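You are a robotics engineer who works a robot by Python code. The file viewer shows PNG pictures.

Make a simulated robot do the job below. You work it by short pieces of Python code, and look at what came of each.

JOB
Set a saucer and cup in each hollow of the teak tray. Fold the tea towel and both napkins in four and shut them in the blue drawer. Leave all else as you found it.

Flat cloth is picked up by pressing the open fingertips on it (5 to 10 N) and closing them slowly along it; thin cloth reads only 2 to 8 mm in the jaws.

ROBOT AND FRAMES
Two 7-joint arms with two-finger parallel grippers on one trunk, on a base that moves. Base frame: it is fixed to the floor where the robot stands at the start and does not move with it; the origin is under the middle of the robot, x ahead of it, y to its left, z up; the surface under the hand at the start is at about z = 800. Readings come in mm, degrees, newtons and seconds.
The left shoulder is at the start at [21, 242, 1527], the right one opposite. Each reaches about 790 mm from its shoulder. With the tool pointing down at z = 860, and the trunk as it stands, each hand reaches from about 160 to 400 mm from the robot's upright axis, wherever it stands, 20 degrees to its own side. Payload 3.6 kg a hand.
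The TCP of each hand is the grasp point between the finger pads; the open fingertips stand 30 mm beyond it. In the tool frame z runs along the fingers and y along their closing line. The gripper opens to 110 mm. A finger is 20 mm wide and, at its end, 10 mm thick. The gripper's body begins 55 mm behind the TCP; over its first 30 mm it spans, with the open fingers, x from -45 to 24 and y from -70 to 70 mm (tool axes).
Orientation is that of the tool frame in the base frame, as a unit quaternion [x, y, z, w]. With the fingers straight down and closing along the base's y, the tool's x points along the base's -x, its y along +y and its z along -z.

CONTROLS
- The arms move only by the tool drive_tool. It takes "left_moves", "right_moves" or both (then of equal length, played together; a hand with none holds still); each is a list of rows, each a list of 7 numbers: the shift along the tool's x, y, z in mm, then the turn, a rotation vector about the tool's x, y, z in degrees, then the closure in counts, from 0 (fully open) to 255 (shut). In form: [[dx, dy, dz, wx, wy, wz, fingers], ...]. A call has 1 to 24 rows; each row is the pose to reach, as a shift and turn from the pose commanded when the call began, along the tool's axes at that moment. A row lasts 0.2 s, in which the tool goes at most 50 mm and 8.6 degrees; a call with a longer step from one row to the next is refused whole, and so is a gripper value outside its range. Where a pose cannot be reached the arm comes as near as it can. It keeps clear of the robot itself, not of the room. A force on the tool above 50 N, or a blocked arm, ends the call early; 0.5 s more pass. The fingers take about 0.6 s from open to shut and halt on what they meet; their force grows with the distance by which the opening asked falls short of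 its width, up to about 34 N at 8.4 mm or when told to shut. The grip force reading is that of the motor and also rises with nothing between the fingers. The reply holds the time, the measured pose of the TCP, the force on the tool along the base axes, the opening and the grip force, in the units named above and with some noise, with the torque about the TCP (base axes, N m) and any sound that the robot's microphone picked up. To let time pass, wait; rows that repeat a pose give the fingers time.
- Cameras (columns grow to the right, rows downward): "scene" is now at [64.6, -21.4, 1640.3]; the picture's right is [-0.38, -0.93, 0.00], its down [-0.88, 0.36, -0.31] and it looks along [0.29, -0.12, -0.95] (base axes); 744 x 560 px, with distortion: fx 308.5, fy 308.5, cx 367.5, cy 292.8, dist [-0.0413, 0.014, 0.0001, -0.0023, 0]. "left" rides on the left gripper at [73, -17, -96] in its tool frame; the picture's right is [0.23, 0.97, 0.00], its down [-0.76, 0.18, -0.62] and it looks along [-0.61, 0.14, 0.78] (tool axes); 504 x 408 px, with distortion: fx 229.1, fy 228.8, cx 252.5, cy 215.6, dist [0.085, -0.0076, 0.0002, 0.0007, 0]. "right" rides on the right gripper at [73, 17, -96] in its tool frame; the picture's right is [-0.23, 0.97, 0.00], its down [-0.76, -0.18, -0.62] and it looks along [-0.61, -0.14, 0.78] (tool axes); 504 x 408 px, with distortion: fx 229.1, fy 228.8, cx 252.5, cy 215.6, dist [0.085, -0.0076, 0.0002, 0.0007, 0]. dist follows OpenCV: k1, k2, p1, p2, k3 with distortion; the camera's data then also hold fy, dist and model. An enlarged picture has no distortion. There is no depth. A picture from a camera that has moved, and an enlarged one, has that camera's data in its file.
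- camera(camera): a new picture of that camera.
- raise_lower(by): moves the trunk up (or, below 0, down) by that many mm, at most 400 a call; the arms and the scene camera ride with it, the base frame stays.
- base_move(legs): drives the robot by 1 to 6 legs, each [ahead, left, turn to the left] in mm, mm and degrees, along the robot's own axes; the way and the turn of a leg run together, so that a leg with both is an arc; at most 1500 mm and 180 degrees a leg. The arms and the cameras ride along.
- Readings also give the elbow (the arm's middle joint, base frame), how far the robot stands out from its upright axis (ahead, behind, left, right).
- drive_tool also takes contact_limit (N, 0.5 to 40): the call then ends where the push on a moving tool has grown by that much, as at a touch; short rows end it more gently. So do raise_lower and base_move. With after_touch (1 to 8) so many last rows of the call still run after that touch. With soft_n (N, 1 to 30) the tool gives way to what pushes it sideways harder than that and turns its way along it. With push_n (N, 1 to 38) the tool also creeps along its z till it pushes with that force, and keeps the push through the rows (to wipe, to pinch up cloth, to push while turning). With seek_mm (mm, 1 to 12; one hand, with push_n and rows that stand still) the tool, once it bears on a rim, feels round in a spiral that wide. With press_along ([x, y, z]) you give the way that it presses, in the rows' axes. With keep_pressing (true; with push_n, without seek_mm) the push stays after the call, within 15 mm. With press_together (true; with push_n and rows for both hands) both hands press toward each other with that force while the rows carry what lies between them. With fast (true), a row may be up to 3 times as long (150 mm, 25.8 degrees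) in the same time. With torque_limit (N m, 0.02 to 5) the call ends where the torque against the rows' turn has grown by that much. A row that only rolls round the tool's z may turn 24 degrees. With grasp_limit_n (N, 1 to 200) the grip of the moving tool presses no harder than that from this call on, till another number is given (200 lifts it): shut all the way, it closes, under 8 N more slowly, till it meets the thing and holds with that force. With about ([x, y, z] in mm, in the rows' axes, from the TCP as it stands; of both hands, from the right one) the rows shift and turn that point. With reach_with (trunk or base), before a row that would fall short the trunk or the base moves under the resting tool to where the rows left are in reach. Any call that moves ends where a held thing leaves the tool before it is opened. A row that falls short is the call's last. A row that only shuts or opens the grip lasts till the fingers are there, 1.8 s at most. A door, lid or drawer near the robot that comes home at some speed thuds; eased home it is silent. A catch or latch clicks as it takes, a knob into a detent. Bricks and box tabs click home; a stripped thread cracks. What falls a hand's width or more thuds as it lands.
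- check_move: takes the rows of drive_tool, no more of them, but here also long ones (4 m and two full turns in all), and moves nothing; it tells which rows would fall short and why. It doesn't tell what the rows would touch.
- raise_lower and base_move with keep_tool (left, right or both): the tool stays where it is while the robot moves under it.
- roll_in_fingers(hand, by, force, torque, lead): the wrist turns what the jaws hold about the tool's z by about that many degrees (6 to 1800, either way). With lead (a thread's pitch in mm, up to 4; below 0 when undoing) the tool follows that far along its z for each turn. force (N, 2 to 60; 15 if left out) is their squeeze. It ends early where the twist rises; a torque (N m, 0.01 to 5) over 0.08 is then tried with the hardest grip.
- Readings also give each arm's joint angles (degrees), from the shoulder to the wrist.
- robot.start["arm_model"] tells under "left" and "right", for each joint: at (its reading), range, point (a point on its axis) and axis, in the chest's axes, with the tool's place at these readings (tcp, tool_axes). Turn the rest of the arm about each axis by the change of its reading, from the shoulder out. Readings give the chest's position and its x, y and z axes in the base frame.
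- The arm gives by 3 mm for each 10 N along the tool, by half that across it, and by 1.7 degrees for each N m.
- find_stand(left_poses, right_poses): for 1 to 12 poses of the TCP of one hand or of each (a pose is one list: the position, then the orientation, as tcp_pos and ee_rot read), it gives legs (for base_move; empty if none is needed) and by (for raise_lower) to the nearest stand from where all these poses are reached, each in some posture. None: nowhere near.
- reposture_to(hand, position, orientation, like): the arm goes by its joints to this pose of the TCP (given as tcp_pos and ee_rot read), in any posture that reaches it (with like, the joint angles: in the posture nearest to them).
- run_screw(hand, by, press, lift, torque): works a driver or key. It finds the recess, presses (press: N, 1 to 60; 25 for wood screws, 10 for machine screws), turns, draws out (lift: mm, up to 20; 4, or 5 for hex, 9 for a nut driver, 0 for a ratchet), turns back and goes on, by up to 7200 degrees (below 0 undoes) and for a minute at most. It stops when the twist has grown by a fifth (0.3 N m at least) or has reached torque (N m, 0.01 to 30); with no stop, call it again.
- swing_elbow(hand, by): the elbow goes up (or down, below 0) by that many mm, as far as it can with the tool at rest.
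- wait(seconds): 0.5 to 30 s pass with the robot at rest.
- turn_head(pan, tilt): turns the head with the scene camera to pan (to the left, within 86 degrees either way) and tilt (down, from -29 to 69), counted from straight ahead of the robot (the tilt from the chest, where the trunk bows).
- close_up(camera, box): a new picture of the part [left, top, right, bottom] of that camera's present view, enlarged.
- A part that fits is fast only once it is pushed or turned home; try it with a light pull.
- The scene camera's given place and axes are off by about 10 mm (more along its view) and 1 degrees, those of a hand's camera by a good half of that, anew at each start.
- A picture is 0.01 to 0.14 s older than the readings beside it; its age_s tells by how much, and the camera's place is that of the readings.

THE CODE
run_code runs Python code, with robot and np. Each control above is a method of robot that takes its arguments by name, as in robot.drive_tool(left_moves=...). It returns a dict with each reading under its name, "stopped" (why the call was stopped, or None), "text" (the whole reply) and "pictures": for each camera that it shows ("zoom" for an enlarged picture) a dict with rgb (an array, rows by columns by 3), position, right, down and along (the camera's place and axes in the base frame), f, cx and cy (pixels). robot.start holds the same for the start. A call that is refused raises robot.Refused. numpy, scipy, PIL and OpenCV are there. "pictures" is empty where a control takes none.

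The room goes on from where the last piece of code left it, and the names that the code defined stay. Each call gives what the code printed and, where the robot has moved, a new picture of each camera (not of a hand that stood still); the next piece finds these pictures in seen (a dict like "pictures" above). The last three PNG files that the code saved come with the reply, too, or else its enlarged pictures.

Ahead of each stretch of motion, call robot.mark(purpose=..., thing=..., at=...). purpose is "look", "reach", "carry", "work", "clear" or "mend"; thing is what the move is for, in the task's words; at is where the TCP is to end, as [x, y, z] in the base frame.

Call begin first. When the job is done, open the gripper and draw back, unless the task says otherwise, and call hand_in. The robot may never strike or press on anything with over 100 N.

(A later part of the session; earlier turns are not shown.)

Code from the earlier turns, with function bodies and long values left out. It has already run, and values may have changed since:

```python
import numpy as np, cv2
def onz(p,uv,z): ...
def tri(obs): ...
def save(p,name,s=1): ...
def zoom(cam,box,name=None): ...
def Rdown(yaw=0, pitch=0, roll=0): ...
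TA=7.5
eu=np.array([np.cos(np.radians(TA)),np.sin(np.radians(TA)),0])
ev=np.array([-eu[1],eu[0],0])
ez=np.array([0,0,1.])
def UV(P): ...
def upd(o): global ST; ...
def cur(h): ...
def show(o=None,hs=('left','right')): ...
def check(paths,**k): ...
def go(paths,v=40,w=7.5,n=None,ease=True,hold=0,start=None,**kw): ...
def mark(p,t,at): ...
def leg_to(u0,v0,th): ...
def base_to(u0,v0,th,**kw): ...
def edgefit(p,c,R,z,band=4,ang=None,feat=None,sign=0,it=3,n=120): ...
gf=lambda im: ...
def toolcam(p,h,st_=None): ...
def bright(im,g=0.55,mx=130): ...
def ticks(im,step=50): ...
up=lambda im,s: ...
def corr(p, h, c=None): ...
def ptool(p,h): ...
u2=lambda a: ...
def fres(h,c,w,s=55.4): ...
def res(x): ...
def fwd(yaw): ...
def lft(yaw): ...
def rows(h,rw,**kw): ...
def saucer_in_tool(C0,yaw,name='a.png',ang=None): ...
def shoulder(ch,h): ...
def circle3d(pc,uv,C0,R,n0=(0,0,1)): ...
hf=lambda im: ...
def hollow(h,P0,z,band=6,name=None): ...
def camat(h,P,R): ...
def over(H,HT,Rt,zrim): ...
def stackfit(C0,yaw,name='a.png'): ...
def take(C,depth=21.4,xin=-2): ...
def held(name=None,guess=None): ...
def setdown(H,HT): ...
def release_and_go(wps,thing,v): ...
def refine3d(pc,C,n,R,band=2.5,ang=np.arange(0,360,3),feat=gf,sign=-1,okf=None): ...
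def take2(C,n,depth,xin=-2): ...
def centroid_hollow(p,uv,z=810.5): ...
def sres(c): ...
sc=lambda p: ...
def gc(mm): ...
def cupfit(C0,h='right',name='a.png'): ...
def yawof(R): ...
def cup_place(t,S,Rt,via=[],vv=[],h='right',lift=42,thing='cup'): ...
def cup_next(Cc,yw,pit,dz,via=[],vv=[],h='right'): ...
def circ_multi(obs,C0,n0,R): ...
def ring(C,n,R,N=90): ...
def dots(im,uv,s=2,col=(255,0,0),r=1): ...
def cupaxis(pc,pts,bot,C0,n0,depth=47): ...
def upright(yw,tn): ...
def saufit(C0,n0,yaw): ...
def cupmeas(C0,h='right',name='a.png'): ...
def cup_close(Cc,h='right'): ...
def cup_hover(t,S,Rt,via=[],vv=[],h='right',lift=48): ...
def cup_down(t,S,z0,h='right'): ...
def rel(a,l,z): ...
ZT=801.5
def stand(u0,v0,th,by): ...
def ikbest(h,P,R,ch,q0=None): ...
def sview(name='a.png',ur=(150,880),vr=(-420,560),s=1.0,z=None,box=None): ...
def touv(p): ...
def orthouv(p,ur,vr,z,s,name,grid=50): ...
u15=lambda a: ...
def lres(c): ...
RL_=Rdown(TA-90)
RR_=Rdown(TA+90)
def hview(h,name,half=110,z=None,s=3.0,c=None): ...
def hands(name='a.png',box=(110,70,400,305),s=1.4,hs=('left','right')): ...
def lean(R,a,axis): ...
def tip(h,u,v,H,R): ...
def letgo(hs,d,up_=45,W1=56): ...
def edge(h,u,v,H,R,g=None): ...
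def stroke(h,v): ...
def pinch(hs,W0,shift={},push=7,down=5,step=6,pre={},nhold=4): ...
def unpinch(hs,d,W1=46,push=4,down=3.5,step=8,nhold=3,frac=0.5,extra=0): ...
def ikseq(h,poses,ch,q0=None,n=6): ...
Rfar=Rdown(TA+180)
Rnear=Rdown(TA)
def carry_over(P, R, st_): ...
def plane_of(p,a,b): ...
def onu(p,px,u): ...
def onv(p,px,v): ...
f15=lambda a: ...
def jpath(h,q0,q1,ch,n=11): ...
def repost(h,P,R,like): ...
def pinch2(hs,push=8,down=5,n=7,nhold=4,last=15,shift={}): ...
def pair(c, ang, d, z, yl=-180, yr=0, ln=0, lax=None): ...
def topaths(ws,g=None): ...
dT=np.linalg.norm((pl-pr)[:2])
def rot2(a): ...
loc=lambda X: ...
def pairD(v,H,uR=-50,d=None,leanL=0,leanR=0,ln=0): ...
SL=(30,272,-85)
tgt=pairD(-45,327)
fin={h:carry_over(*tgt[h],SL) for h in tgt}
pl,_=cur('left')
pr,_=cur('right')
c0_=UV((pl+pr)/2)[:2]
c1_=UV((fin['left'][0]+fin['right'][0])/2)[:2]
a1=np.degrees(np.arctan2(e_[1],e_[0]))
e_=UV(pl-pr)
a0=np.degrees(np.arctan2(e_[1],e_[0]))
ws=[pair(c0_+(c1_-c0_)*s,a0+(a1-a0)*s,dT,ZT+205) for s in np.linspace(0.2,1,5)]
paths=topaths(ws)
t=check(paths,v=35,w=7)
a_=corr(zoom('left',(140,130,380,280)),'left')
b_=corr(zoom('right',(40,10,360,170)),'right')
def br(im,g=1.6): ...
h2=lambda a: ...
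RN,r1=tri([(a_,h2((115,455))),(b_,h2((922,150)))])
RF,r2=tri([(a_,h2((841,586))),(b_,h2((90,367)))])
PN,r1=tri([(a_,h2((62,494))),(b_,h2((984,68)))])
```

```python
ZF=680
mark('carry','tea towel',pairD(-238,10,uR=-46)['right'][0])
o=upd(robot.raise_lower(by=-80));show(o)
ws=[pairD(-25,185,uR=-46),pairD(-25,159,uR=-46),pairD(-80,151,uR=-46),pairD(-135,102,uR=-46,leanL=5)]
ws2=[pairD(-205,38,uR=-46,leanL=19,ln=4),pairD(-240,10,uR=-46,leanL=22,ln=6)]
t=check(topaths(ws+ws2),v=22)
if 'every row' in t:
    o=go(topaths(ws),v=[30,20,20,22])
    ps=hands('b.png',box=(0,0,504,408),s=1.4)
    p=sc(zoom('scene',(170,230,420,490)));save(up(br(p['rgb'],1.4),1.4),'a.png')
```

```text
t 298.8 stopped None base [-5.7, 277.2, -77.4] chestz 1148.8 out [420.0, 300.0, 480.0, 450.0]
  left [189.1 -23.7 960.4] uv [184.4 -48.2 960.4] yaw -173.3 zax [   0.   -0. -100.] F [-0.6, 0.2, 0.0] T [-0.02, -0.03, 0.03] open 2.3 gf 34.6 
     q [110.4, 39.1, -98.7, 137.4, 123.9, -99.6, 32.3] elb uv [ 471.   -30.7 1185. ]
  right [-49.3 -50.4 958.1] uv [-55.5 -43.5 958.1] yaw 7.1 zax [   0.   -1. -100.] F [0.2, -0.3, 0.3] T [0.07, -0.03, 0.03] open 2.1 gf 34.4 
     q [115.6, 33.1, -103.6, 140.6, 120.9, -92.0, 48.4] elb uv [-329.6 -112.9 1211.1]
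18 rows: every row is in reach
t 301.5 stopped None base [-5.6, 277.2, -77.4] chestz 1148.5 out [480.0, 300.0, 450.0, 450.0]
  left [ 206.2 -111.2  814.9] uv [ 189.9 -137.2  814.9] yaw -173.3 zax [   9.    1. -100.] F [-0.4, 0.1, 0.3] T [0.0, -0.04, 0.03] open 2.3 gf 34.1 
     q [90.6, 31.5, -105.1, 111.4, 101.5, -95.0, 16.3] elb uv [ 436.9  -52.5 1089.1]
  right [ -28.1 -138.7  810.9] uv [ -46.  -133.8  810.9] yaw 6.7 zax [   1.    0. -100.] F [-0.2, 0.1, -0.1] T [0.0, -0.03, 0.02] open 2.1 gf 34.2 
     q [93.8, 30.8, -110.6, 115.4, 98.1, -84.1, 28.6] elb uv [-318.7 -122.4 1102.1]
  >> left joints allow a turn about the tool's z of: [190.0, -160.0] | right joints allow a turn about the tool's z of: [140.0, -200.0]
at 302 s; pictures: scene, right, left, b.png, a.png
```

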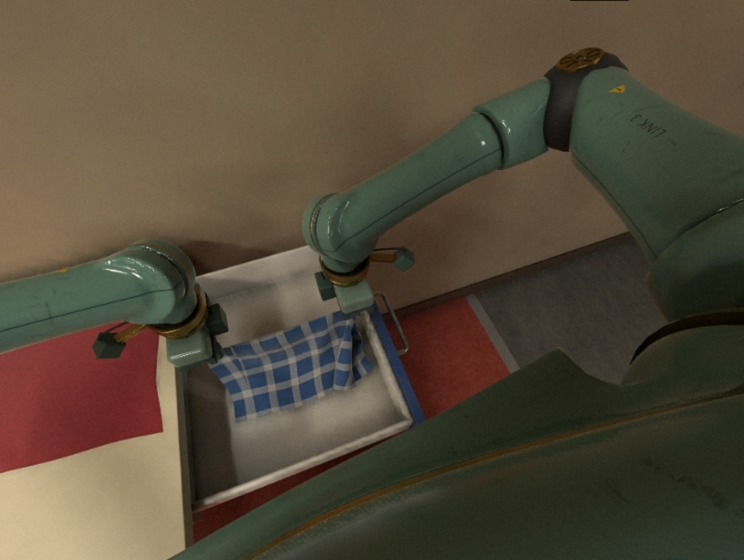

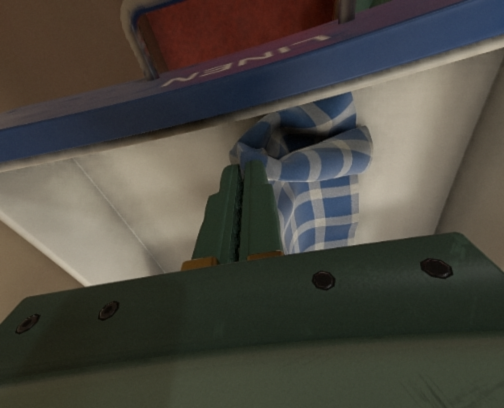

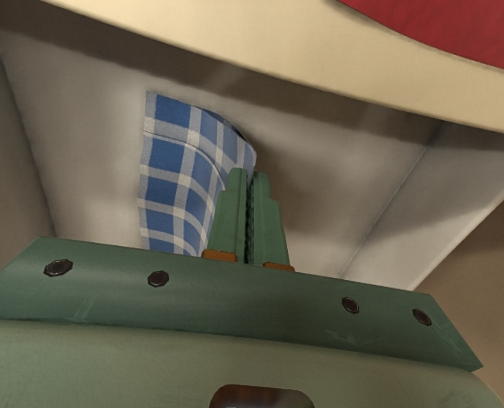

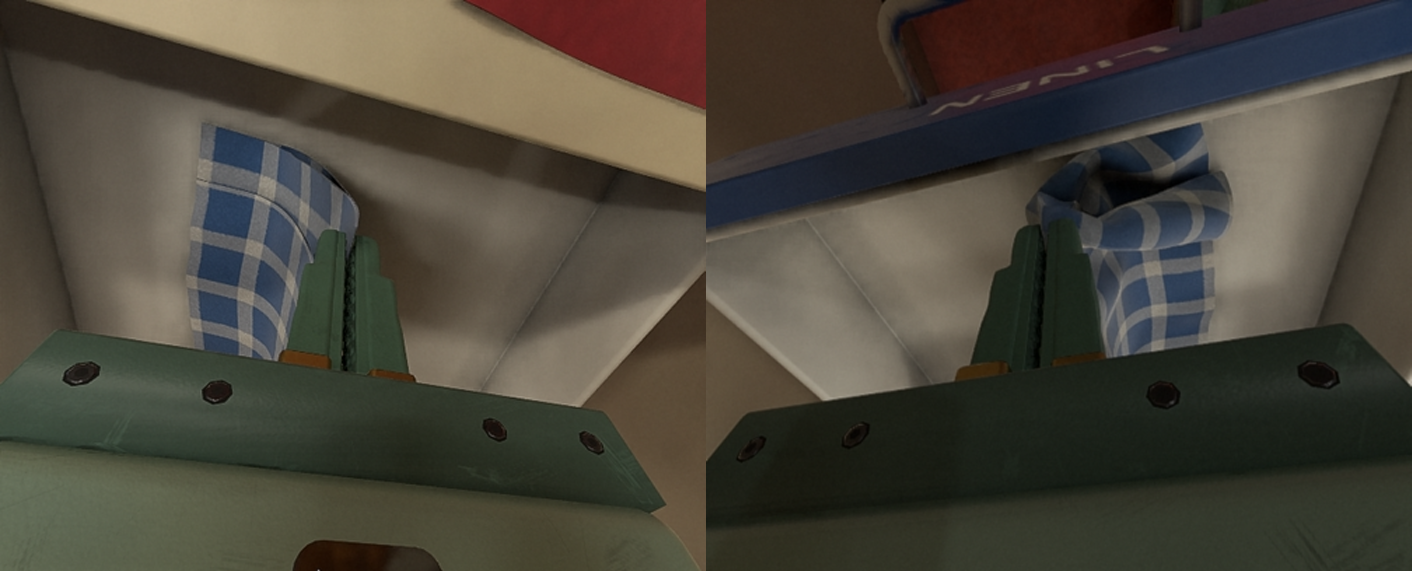

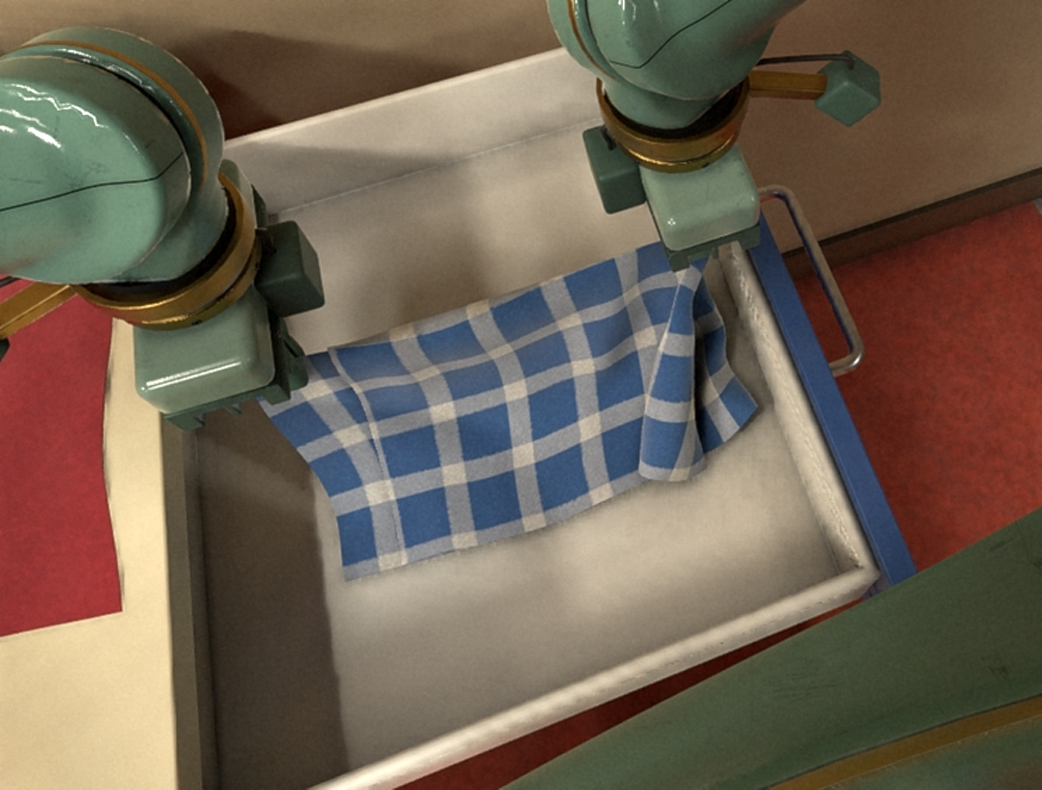

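```python
o=go(topaths(ws2),v=[22,16])
ps=hands('b.png',box=(0,0,504,408),s=1.4)
p=sc(zoom('scene',(170,230,420,490)));save(up(br(p['rgb'],1.4),1.4),'a.png')
```

```text
t 306.9 stopped None base [-5.7, 277.2, -77.4] chestz 1148.6 out [600.0, 300.0, 310.0, 400.0]
  left [ 209.7 -217.9  721.1] uv [ 179.5 -243.4  721.1] yaw -173.4 zax [ 36.  15. -92.] F [-0.5, -0.1, 0.5] T [-0.01, 0.0, 0.04] open 2.3 gf 34.3 
     q [80.2, 3.5, -107.4, 55.2, 105.5, -101.9, -6.3] elb uv [ 292.   -80.9 1027.9]
  right [ -14.  -245.3  721.8] uv [ -45.9 -241.4  721.8] yaw 6.5 zax [ -2.  10. -99.] F [-0.6, 1.2, 5.8] T [0.05, 0.02, -0.01] open 2.1 gf 33.6 
     q [81.5, 20.4, -105.0, 74.0, 105.8, -80.0, -4.7] elb uv [-264.3 -121.5 1040.1]
  >> left joints allow a turn about the tool's z of: [160.0, -190.0] | right joints allow a turn about the tool's z of: [190.0, -170.0]
at 307 s; pictures: scene, right, left, b.png, a.png
```

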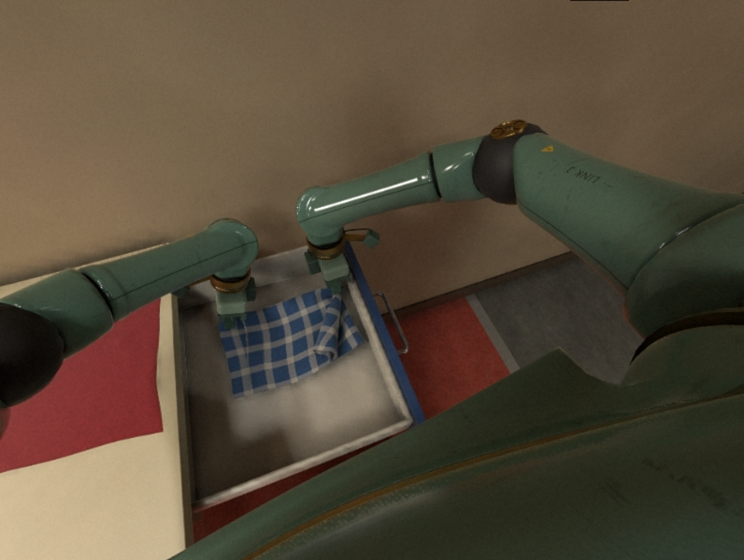

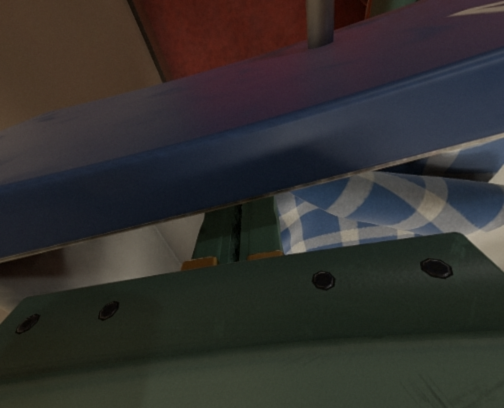

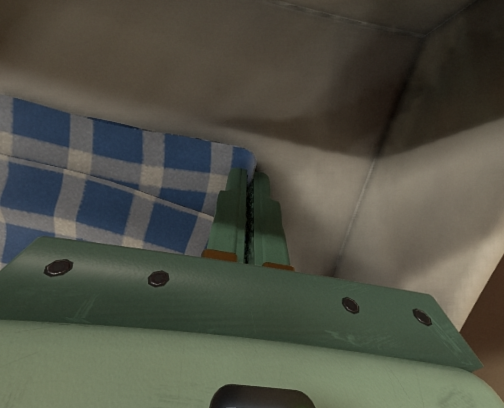

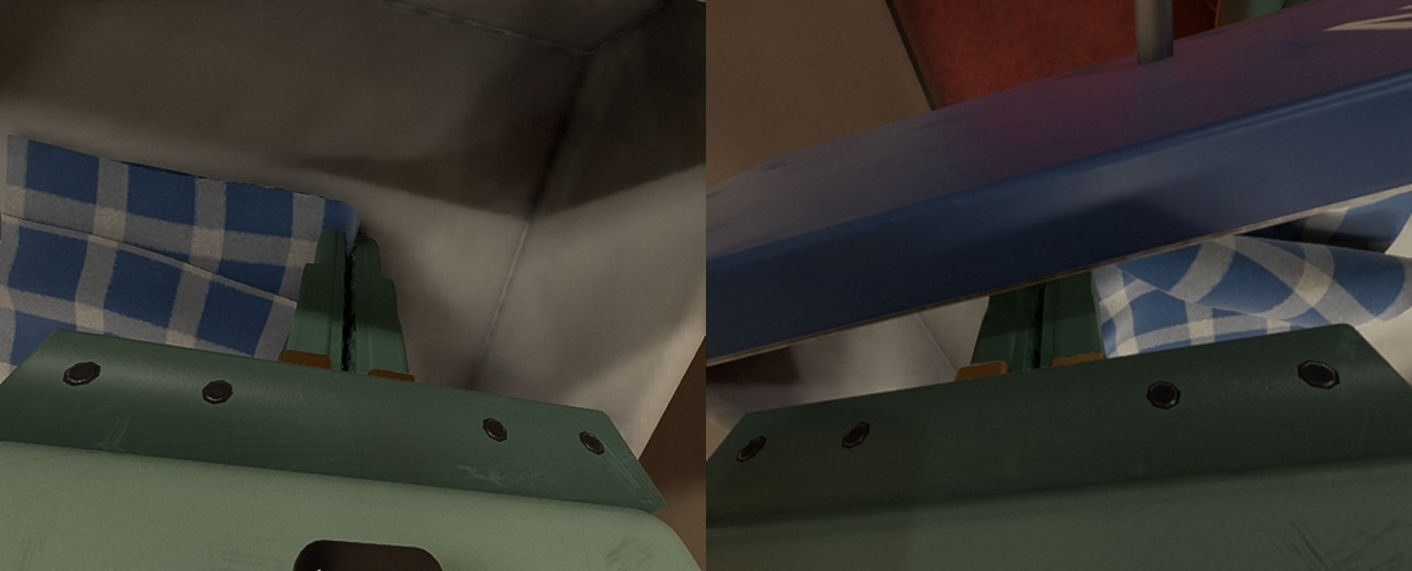

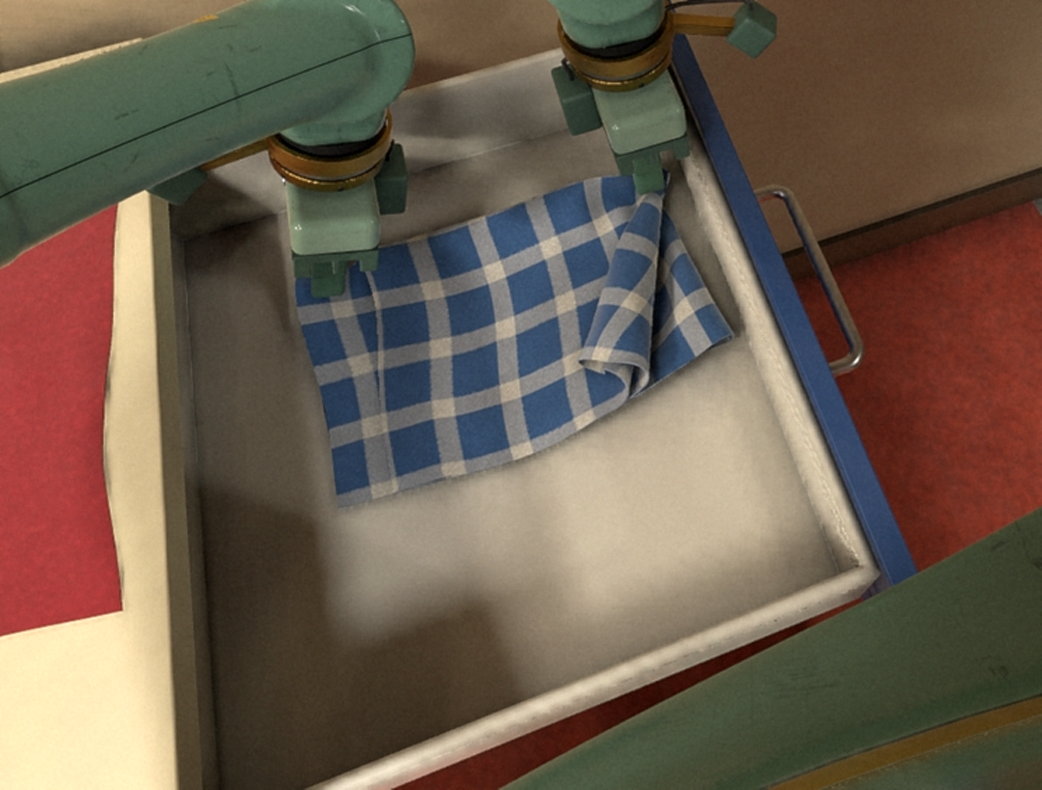

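```python
paths={}
for h in ('left','right'):
    P,R=cur(h)
    paths[h]=[(P-ev*7+ez*2,R,gc(14)),(P-ev*16+ez*5,R,gc(22)),(P-ev*22+ez*16,R,gc(24)),(P-ev*20+ez*45,R,gc(24)),(P-ev*5+ez*75,R,gc(24))]
mark('clear','tea towel',paths['right'][-1][0])
t=check(paths,v=[7,9,12,25,30],ease=False)
if 'every row' in t:
    o=go(paths,v=[7,9,12,25,30],ease=False)
    ps=hands('b.png',box=(0,0,504,408),s=1.4)
    p=sc(zoom('scene',(200,260,400,430)));save(up(br(p['rgb'],1.4),1.4),'a.png')
```

```text
6 rows: every row is in reach
t 308.9 stopped None base [-5.7, 277.2, -77.4] chestz 1148.4 out [600.0, 300.0, 330.0, 410.0]
  left [ 211.2 -223.7  796.1] uv [ 180.2 -249.4  796.1] yaw -173.4 zax [ 36.  14. -92.] F [-0.1, 0.1, 0.3] T [-0.04, -0.03, -0.03] open 23.4 gf 0.1 
     q [88.6, 8.0, -105.1, 66.6, 114.2, -111.5, 1.5] elb uv [ 316.6  -92.  1073. ]
  right [ -13.9 -250.2  794.7] uv [ -46.4 -246.2  794.7] yaw 6.5 zax [ -2.  10. -99.] F [-0.8, 0.5, 0.8] T [-0.09, -0.1, -0.03] open 23.1 gf 0.1 
     q [89.4, 24.1, -103.3, 82.7, 112.8, -87.7, 1.2] elb uv [-282.4 -129.3 1081. ]
  >> left joints allow a turn about the tool's z of: [180.0, -190.0] | right joints allow a turn about the tool's z of: [190.0, -180.0]
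at 309 s; pictures: scene, right, left, b.png, a.png
```

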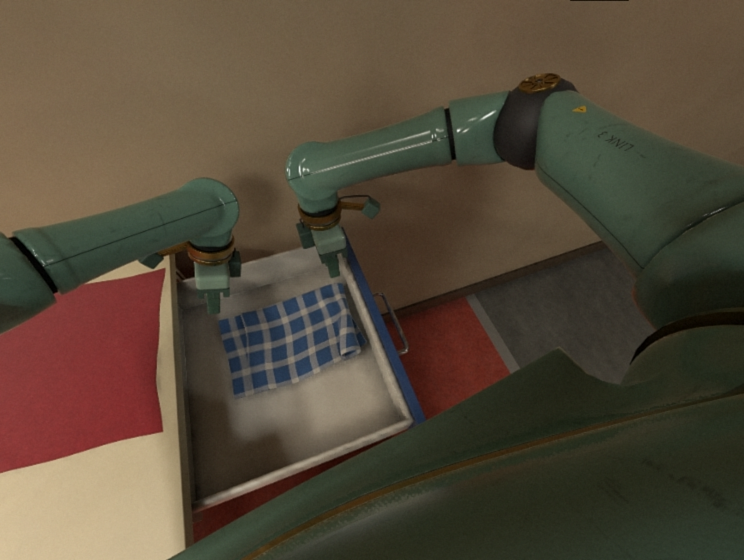

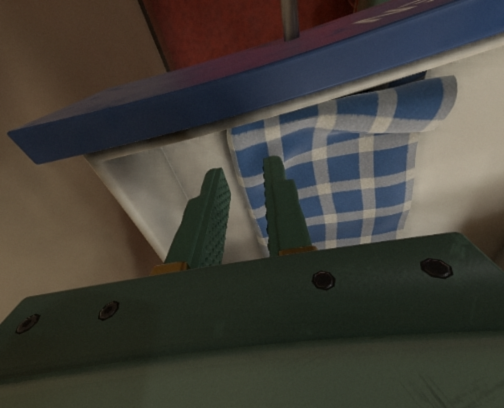

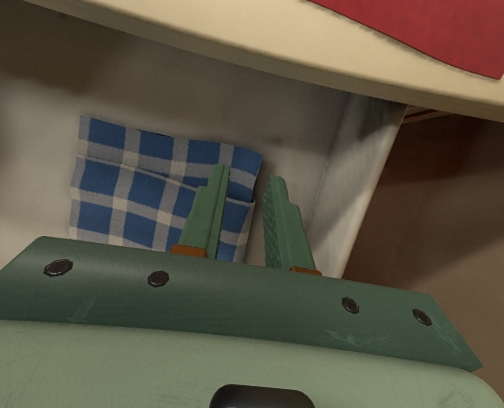

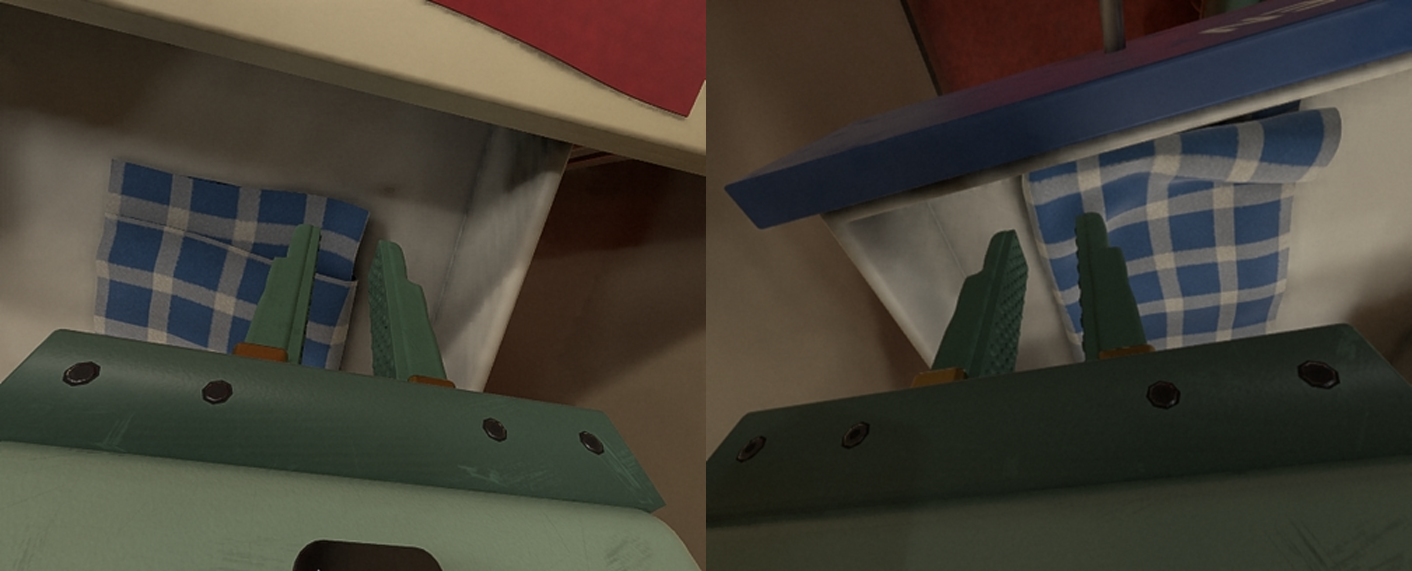

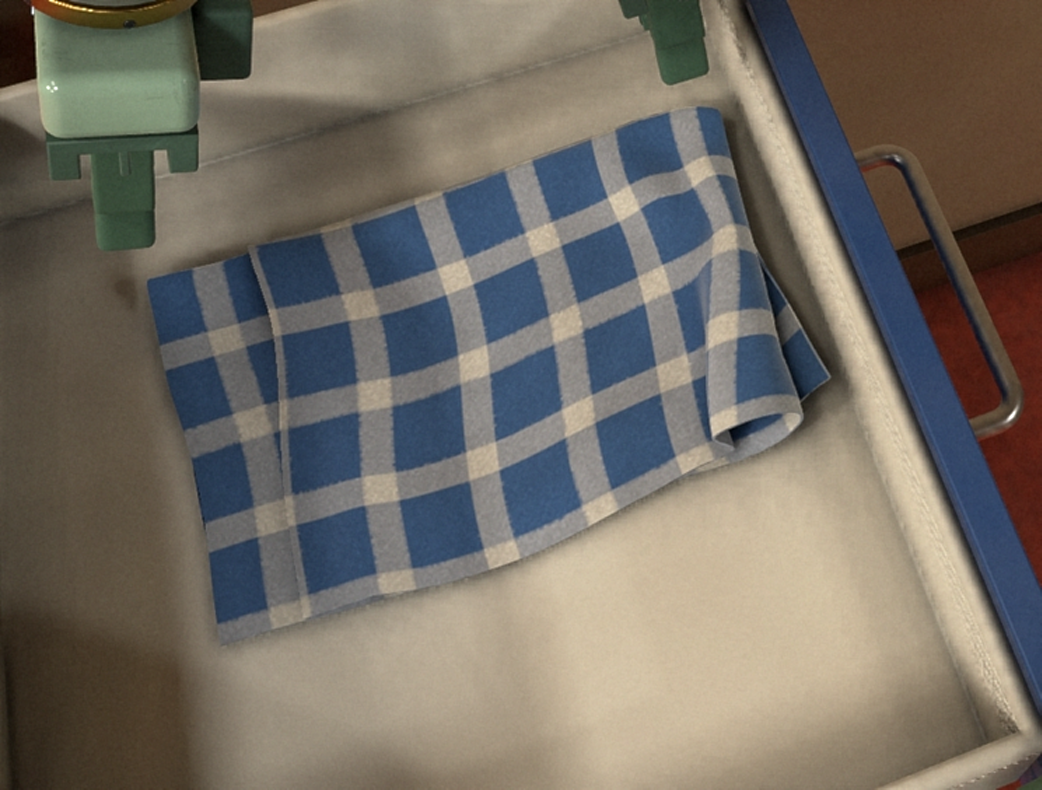

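```python
pS=p;f14=lambda a:(a[0]/1.4,a[1]/1.4)
for nm,px in (('far L',(148,280)),('near L',(220,644)),('far fold',(718,108)),('near fold bottom',(830,378)),('S near',(309,620)),('roll foot',(725,452))):
    print(nm,UV(onz(pS,f14(px),ZF+4)))
pr_=corr(zoom('right',(300,40,504,200)),'right');save(up(br(pr_['rgb'],2),2),'b.png')
pz_=sc(zoom('scene',(320,320,380,370)));save(br(pz_['rgb'],1.4),'a.png')
```

```text
far L [ 211.2 -263.2  684. ]
near L [205.2 -87.  684. ]
far fold [ -65.2 -257.1  684. ]
near fold bottom [ -66.4 -104.7  684. ]
S near [169.7 -83.5 684. ]
roll foot [-11.8 -89.3 684. ]
at 309 s; pictures: b.png, a.png
```

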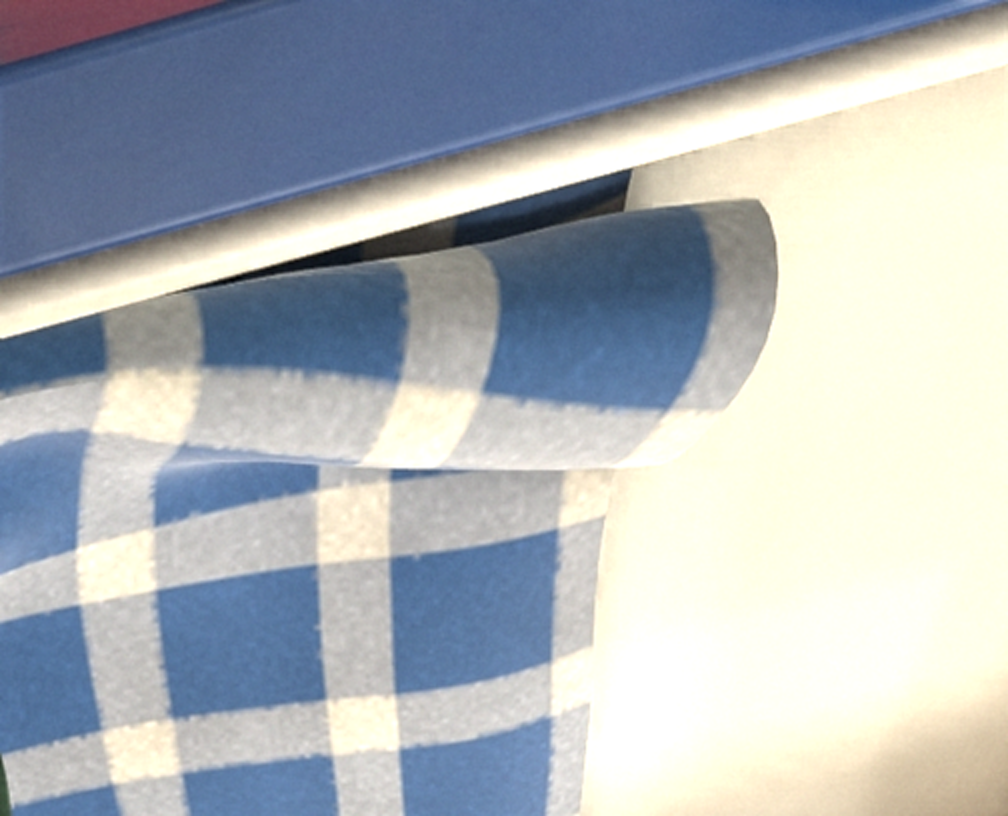

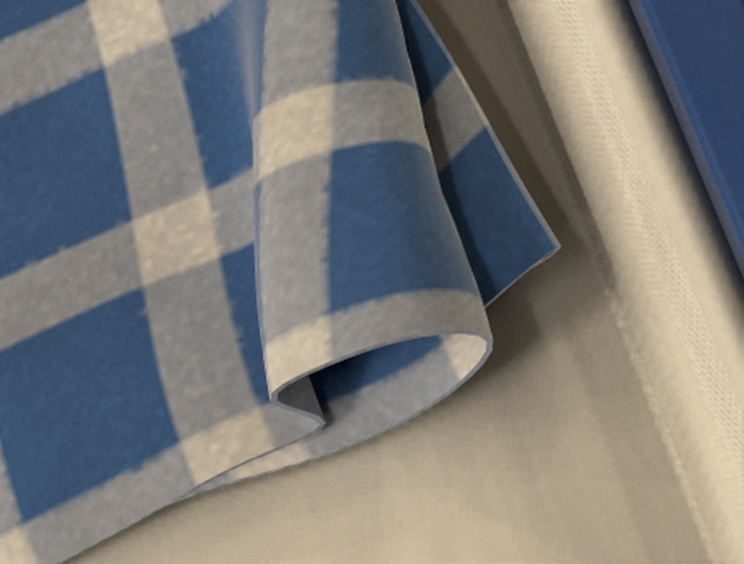

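```python
for nm,a,b in (('stripe edge at rim',(333,358),(728/2,410/2)),('stripe edge 2',(329,316),(657/2,408/2)),('cross2',(332,143),(470/2,397/2))):
    X,r_=tri([(pz_,a),(pr_,b)]);print(nm,UV(X),np.round(r_,1))
```

```text
stripe edge at rim [-20.  -89.4 712.9] [0.4 0.4]
stripe edge 2 [-21.9 -98.  709.5] [0.3 0.3]
cross2 [ -32.5 -128.   710.3] [0.1 0.1]
at 309 s; pictures: none, as the robot has not moved
```

```python
p=sview('a.png',ur=(200,700),vr=(-420,100),s=1.5)
for st_ in ((60,275,-72),(55,275,-68),(60,275,-76)):
    ch2=stand(*st_,-380);print(st_)
    for r_ in ikseq('left',[tip('left',548,-203,0,Rdown(TA-184)),tip('left',500,-150,165,Rdown(TA-184))],ch2): print('  L',r_)
    for r_ in ikseq('right',[tip('right',290,-181,0,Rdown(TA-4)),tip('right',242,-130,165,Rdown(TA-4))],ch2): print('  R',r_)
ch2=stand(40,280,-33,-380);print('work')
for r_ in ikseq('left',[tip('left',520,230,150,RL_),tip('left',360,230,5,RL_),tip('left',490,100,0,Rfar),tip('left',470,100,165,Rfar)],ch2): print('  L',r_)
for r_ in ikseq('right',[tip('right',520,-30,150,RR_),tip('right',360,-30,5,RR_),tip('right',350,100,0,Rnear),tip('right',330,100,165,Rnear)],ch2): print('  R',r_)
```

```text
(60, 275, -72)
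  L (np.float64(0.0), [84, 35, -87, 58, 112, -96, -60], [543, 81, 1080])
  L (np.float64(0.1), [103, 47, -89, 87, 132, -116, -33], [582, 126, 1165])
  R (np.float64(0.0), [90, -8, -104, 58, 117, -89, 26], [15, -130, 1097])
  R (np.float64(0.0), [112, 4, -99, 88, 135, -99, 45], [-45, -154, 1216])
(55, 275, -68)
  L (np.float64(0.3), [84, 27, -85, 49, 111, -97, -65], [518, 80, 1077])
  L (np.float64(0.1), [102, 40, -88, 82, 131, -117, -35], [568, 130, 1163])
  R (np.float64(0.1), [91, -3, -105, 64, 116, -88, 29], [13, -149, 1101])
  R (np.float64(0.0), [113, 8, -100, 92, 135, -98, 47], [-43, -168, 1221])
(60, 275, -76)
  L (np.float64(0.1), [84, 43, -88, 65, 112, -94, -58], [557, 80, 1085])
  L (np.float64(0.1), [104, 54, -90, 92, 132, -116, -31], [590, 124, 1165])
  R (np.float64(0.0), [89, -15, -104, 50, 117, -90, 21], [20, -105, 1091])
  R (np.float64(0.0), [111, -2, -98, 83, 135, -101, 42], [-46, -137, 1211])
work
  L (np.float64(0.0), [112, 51, -101, 118, 130, -104, 41], [532, 519, 1191])
  L (np.float64(0.0), [92, 37, -112, 137, 95, -91, 73], [542, 441, 1108])
  L (np.float64(0.1), [87, 26, -97, 95, 107, -95, -47], [531, 380, 1085])
  L (np.float64(0.0), [108, 26, -94, 102, 133, -108, -37], [534, 382, 1193])
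  R (np.float64(0.0), [102, 1, -92, 56, 130, -110, -32], [242, -110, 1166])
  R (np.float64(0.0), [89, 27, -101, 104, 106, -92, -16], [147, -213, 1095])
  R (np.float64(0.0), [96, 7, -111, 106, 106, -83, 92], [224, -140, 1123])
  R (np.float64(0.0), [118, 12, -100, 116, 132, -92, 95], [197, -150, 1244])
at 309 s; pictures: a.png
```

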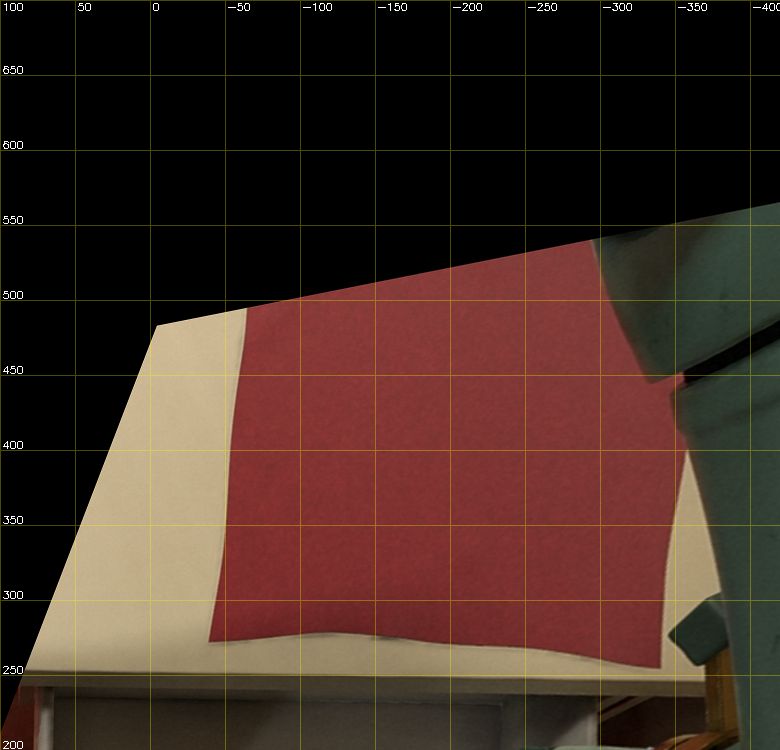

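```python
SR=(56,277,-71)
RLr=Rdown(TA-184.5);RRr=Rdown(TA-4.5)
hl=tip('left',480,-150,95,RLr);hr=tip('right',250,-165,95,RRr)
cl_=carry_over(*hl,SR);cr_=carry_over(*hr,SR);print(UV(cl_[0]),UV(cr_[0]))
pl,Rl=cur('left');pr,Rr=cur('right')
paths={'left':[(pl+ez*95+ev*10,lean(Rl,10,ev),gc(40)),cl_+(gc(46),)],'right':[(pr+ez*90+ev*15+eu*30,Rr,gc(40)),cr_+(gc(46),)]}
t=check(paths,v=45)
mark('reach','red napkin',tip('right',290,-181,0,RRr)[0])
if 'every row' in t:
    o=go(paths,v=45)
    o=base_to(*SR)
    o=upd(robot.turn_head(pan=5,tilt=52))
    p=sview('a.png',ur=(200,850),vr=(-420,100),s=1.3)
    ps=hands('b.png',box=(0,0,504,408),s=1.4)
```

```text
[ 339.5 -240.8  930. ] [ 112.7 -200.1  926.5]
7 rows: every row is in reach
t 310.8 stopped None base [-5.7, 277.2, -77.4] chestz 1149.4 out [600.0, 300.0, 520.0, 300.0]
  left [ 368.2 -195.4  929.8] uv [ 339.5 -241.8  929.8] yaw 169.1 zax [  -0.    0. -100.] F [-0.3, 0.2, 0.3] T [-0.03, -0.04, -0.01] open 44.5 gf 0.1 
     q [94.2, 47.3, -85.6, 92.7, 121.1, -109.3, -33.0] elb uv [ 503.8   -2.7 1123. ]
  right [ 138.5 -185.2  926. ] uv [ 113.1 -201.7  926. ] yaw -11.1 zax [  -0.   -0. -100.] F [-0.7, -0.3, 0.1] T [0.05, -0.1, -0.01] open 47.1 gf 0.0 
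     q [107.8, 2.0, -104.7, 82.6, 126.5, -91.8, 39.5] elb uv [-163.  -140.8 1177.8]
  >> left joints allow a turn about the tool's z of: [160.0, -230.0] | right joints allow a turn about the tool's z of: [160.0, -240.0]
t 312.4 stopped None base [15.2, 283.4, -63.7] chestz 1149.3 out [600.0, 310.0, 520.0, 300.0]
  left [494.4 -86.9 929.2] uv [ 478.8 -150.7  929.2] yaw -177.1 zax [  -0.    0. -100.] F [0.1, 0.0, 0.2] T [-0.01, 0.0, -0.01] open 44.5 gf 0.0 
     q [94.3, 47.3, -85.6, 92.8, 121.1, -109.4, -32.8] elb uv [ 581.7  120.2 1123.1]
  right [ 268.8 -131.6  926.3] uv [ 249.3 -165.6  926.3] yaw 2.7 zax [  -0.   -0. -100.] F [-0.6, -0.1, 0.2] T [0.02, -0.09, -0.01] open 47.1 gf 0.1 
     q [107.8, 2.1, -104.7, 82.8, 126.4, -91.8, 39.5] elb uv [ -33.7 -172.  1178. ]
base uv [ 52.1 279.    0. ] th -71.2
at 314 s; pictures: scene, right, left, a.png, b.png
```

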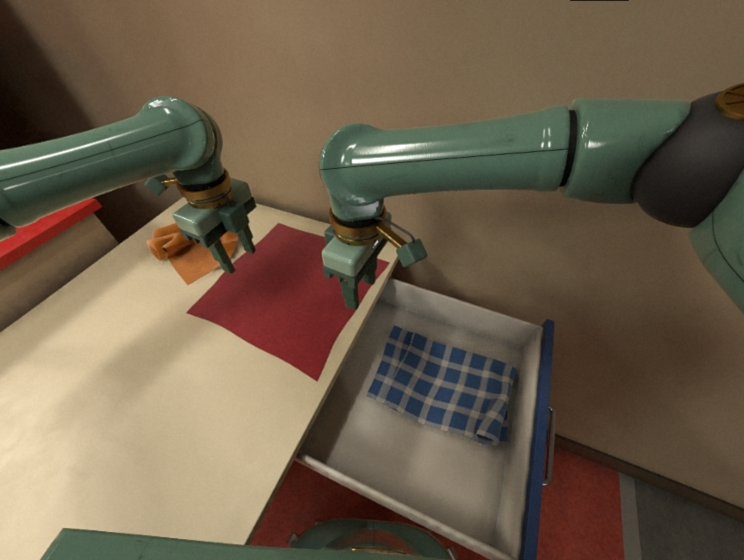

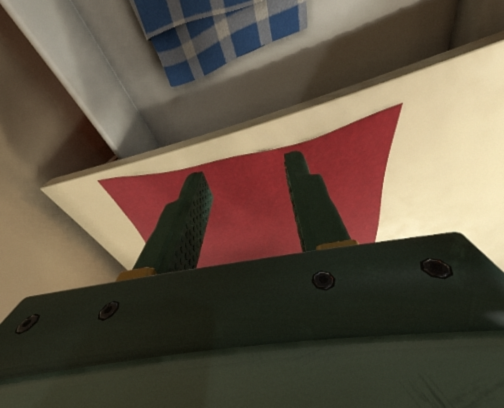

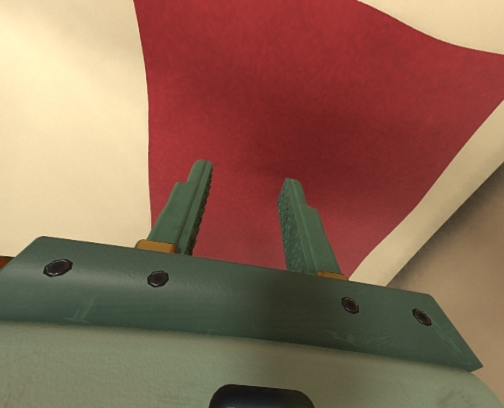

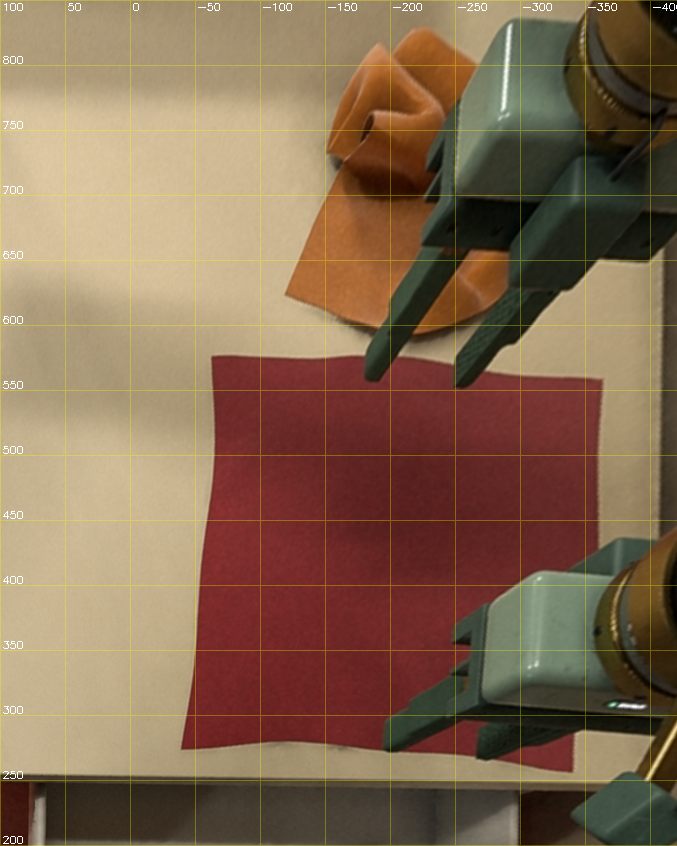

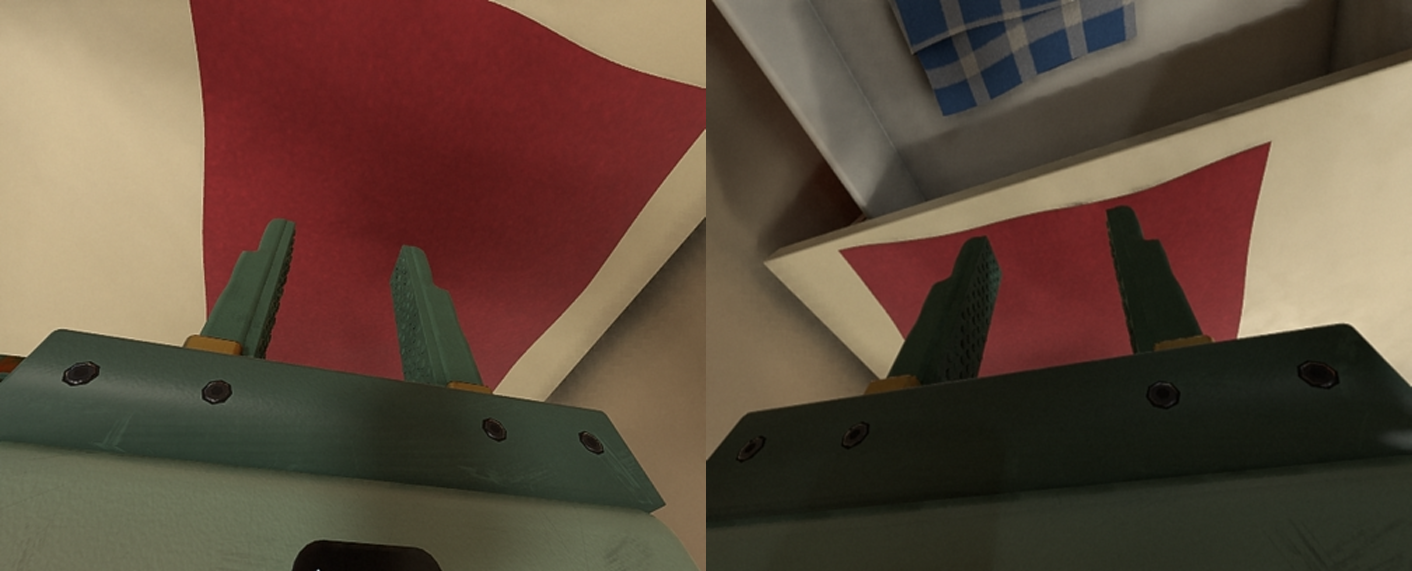

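```python
print(UV(onz(ps[1],f14((1270-706,142)),ZT+1)),UV(onz(ps[1],f14((838-706,251)),ZT+1)),UV(onz(ps[1],f14((1050-706,211)),ZT+1)))
print(UV(onz(ps[0],f14((705,88)),ZT+1)),UV(onz(ps[0],f14((490,0)),ZT+1)),UV(onz(ps[0],f14((191,0)),ZT+1)))
paths={'left':[tip('left',553,-214,40,RLr),tip('left',557,-219,4,RLr)],'right':[tip('right',285,-195,40,RRr),tip('right',287,-198,4,RRr)]}
t=check(paths,v=[35,18])
if 'every row' in t:
    o=go(paths,v=[35,18])
    ps=hands('b.png',box=(0,0,504,408),s=1.4)
```

```text
[272.4 -38.3 802.5] [ 255.  -335.7  802.5] [ 273.4 -177.2  802.5]
[ 555.6 -343.8  802.5] [ 574.2 -209.7  802.5] [553.2 -62.  802.5]
7 rows: every row is in reach
t 316.2 stopped None base [15.1, 283.3, -63.7] chestz 1149.5 out [690.0, 310.0, 460.0, 300.0]
  left [ 582.1 -143.3  839.8] uv [ 558.4 -218.1  839.8] yaw -177.1 zax [   0.   -0. -100.] F [0.0, -0.1, 0.3] T [0.02, -0.01, -0.01] open 44.5 gf 0.1 
     q [84.2, 33.9, -80.2, 54.3, 108.8, -99.0, -62.9] elb uv [ 535.7   68.8 1073.2]
  right [ 310.2 -158.8  835.2] uv [ 286.8 -197.9  835.2] yaw 2.6 zax [  -0.   -0. -100.] F [-0.4, -0.1, 0.7] T [0.02, -0.04, -0.01] open 47.1 gf 0.1 
     q [94.2, -7.6, -105.8, 58.9, 118.1, -88.2, 26.5] elb uv [  12.9 -147.  1104. ]
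  >> left joints allow a turn about the tool's z of: [110.0, -240.0] | right joints allow a turn about the tool's z of: [170.0, -200.0]
at 316 s; pictures: scene, right, left, b.png
```

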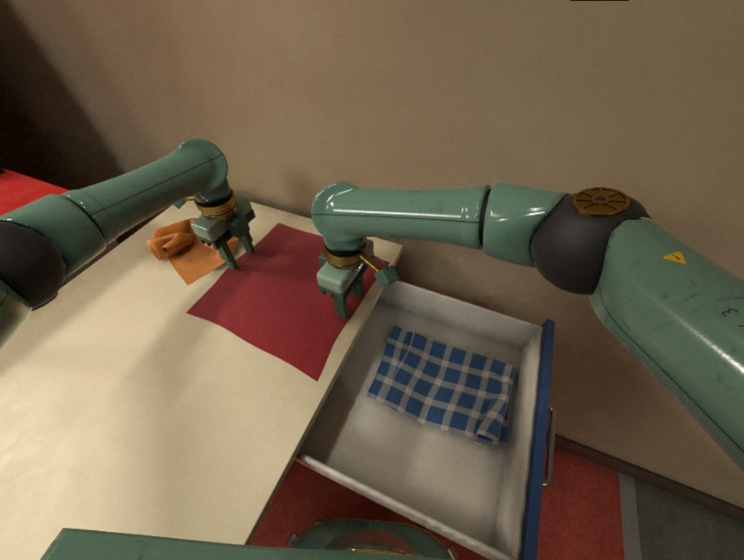

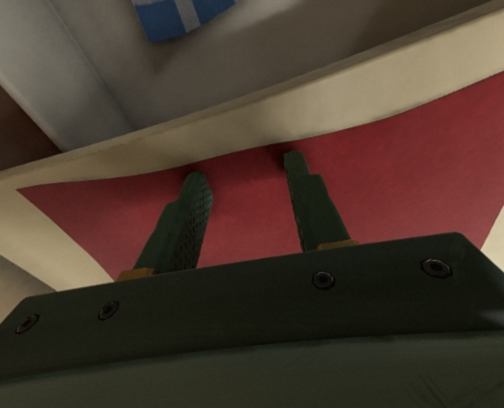

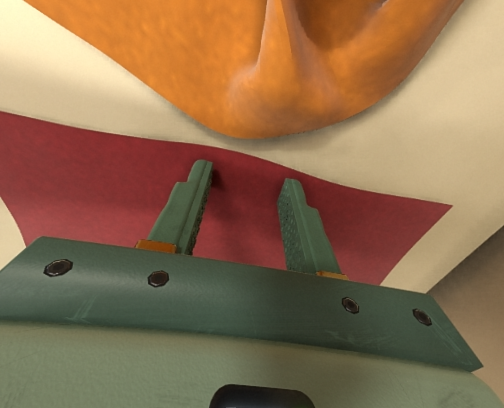

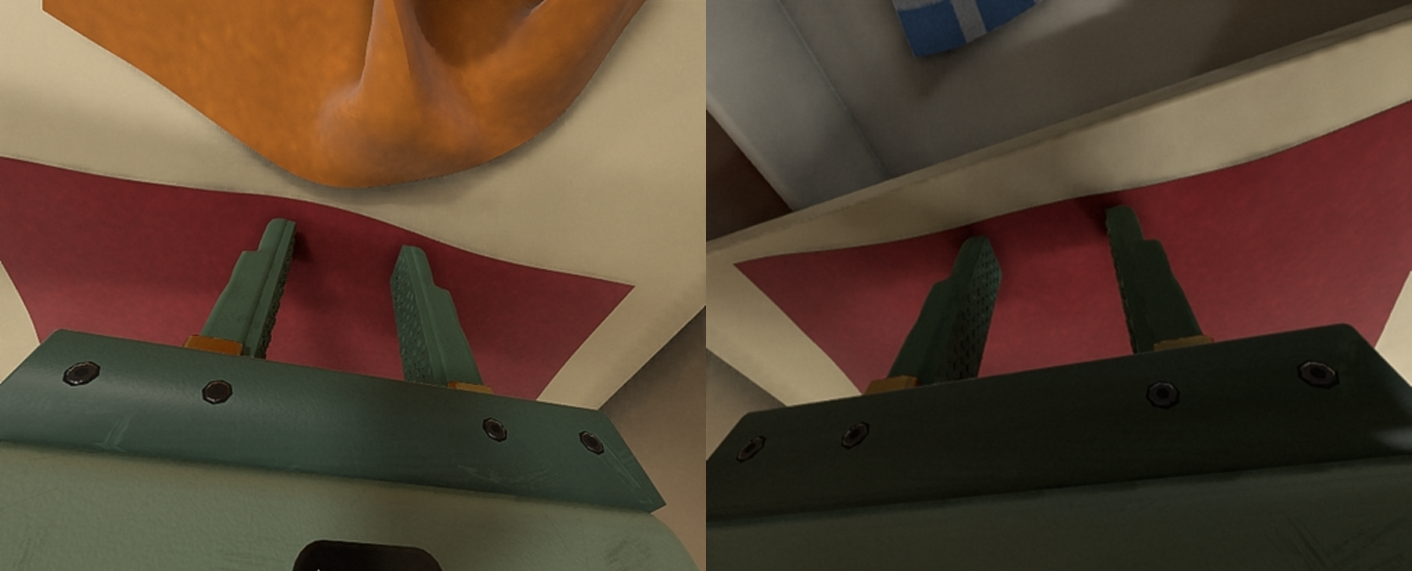

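```python
print(UV(onz(ps[0],f14((635,287)),ZT+1)),UV(onz(ps[1],f14((734-706,263)),ZT+1)))
o=pinch2(('left','right'),push=7,down={'left':5.5,'right':4.5},n=6)
ps=hands('b.png',box=(0,0,504,408),s=1.4)
```

```text
[ 554.8 -363.   802.5] [ 254.4 -333.5  802.5]
t 320.4 stopped None base [15.1, 283.3, -63.7] chestz 1149.4 out [690.0, 310.0, 450.0, 300.0]
  left [ 581.3 -144.5  834.9] uv [ 557.5 -219.1  834.9] yaw -176.9 zax [   0.   -0. -100.] F [-0.1, -0.3, 6.7] T [0.0, -0.01, 0.0] open 1.8 gf 33.6 
     q [83.6, 33.0, -79.7, 52.8, 108.3, -98.5, -63.6] elb uv [ 532.3   66.1 1070. ]
  right [ 310.2 -159.1  831.2] uv [ 286.8 -198.2  831.2] yaw 2.9 zax [   1.   -0. -100.] F [-0.3, -1.5, 6.4] T [0.07, -0.08, 0.0] open 2.1 gf 29.1 
     q [93.4, -7.5, -105.5, 58.6, 117.0, -87.6, 25.7] elb uv [  12.  -146.7 1101. ]
  >> left joints allow a turn about the tool's z of: [110.0, -240.0] | right joints allow a turn about the tool's z of: [170.0, -200.0]
at 320 s; pictures: scene, right, left, b.png
```

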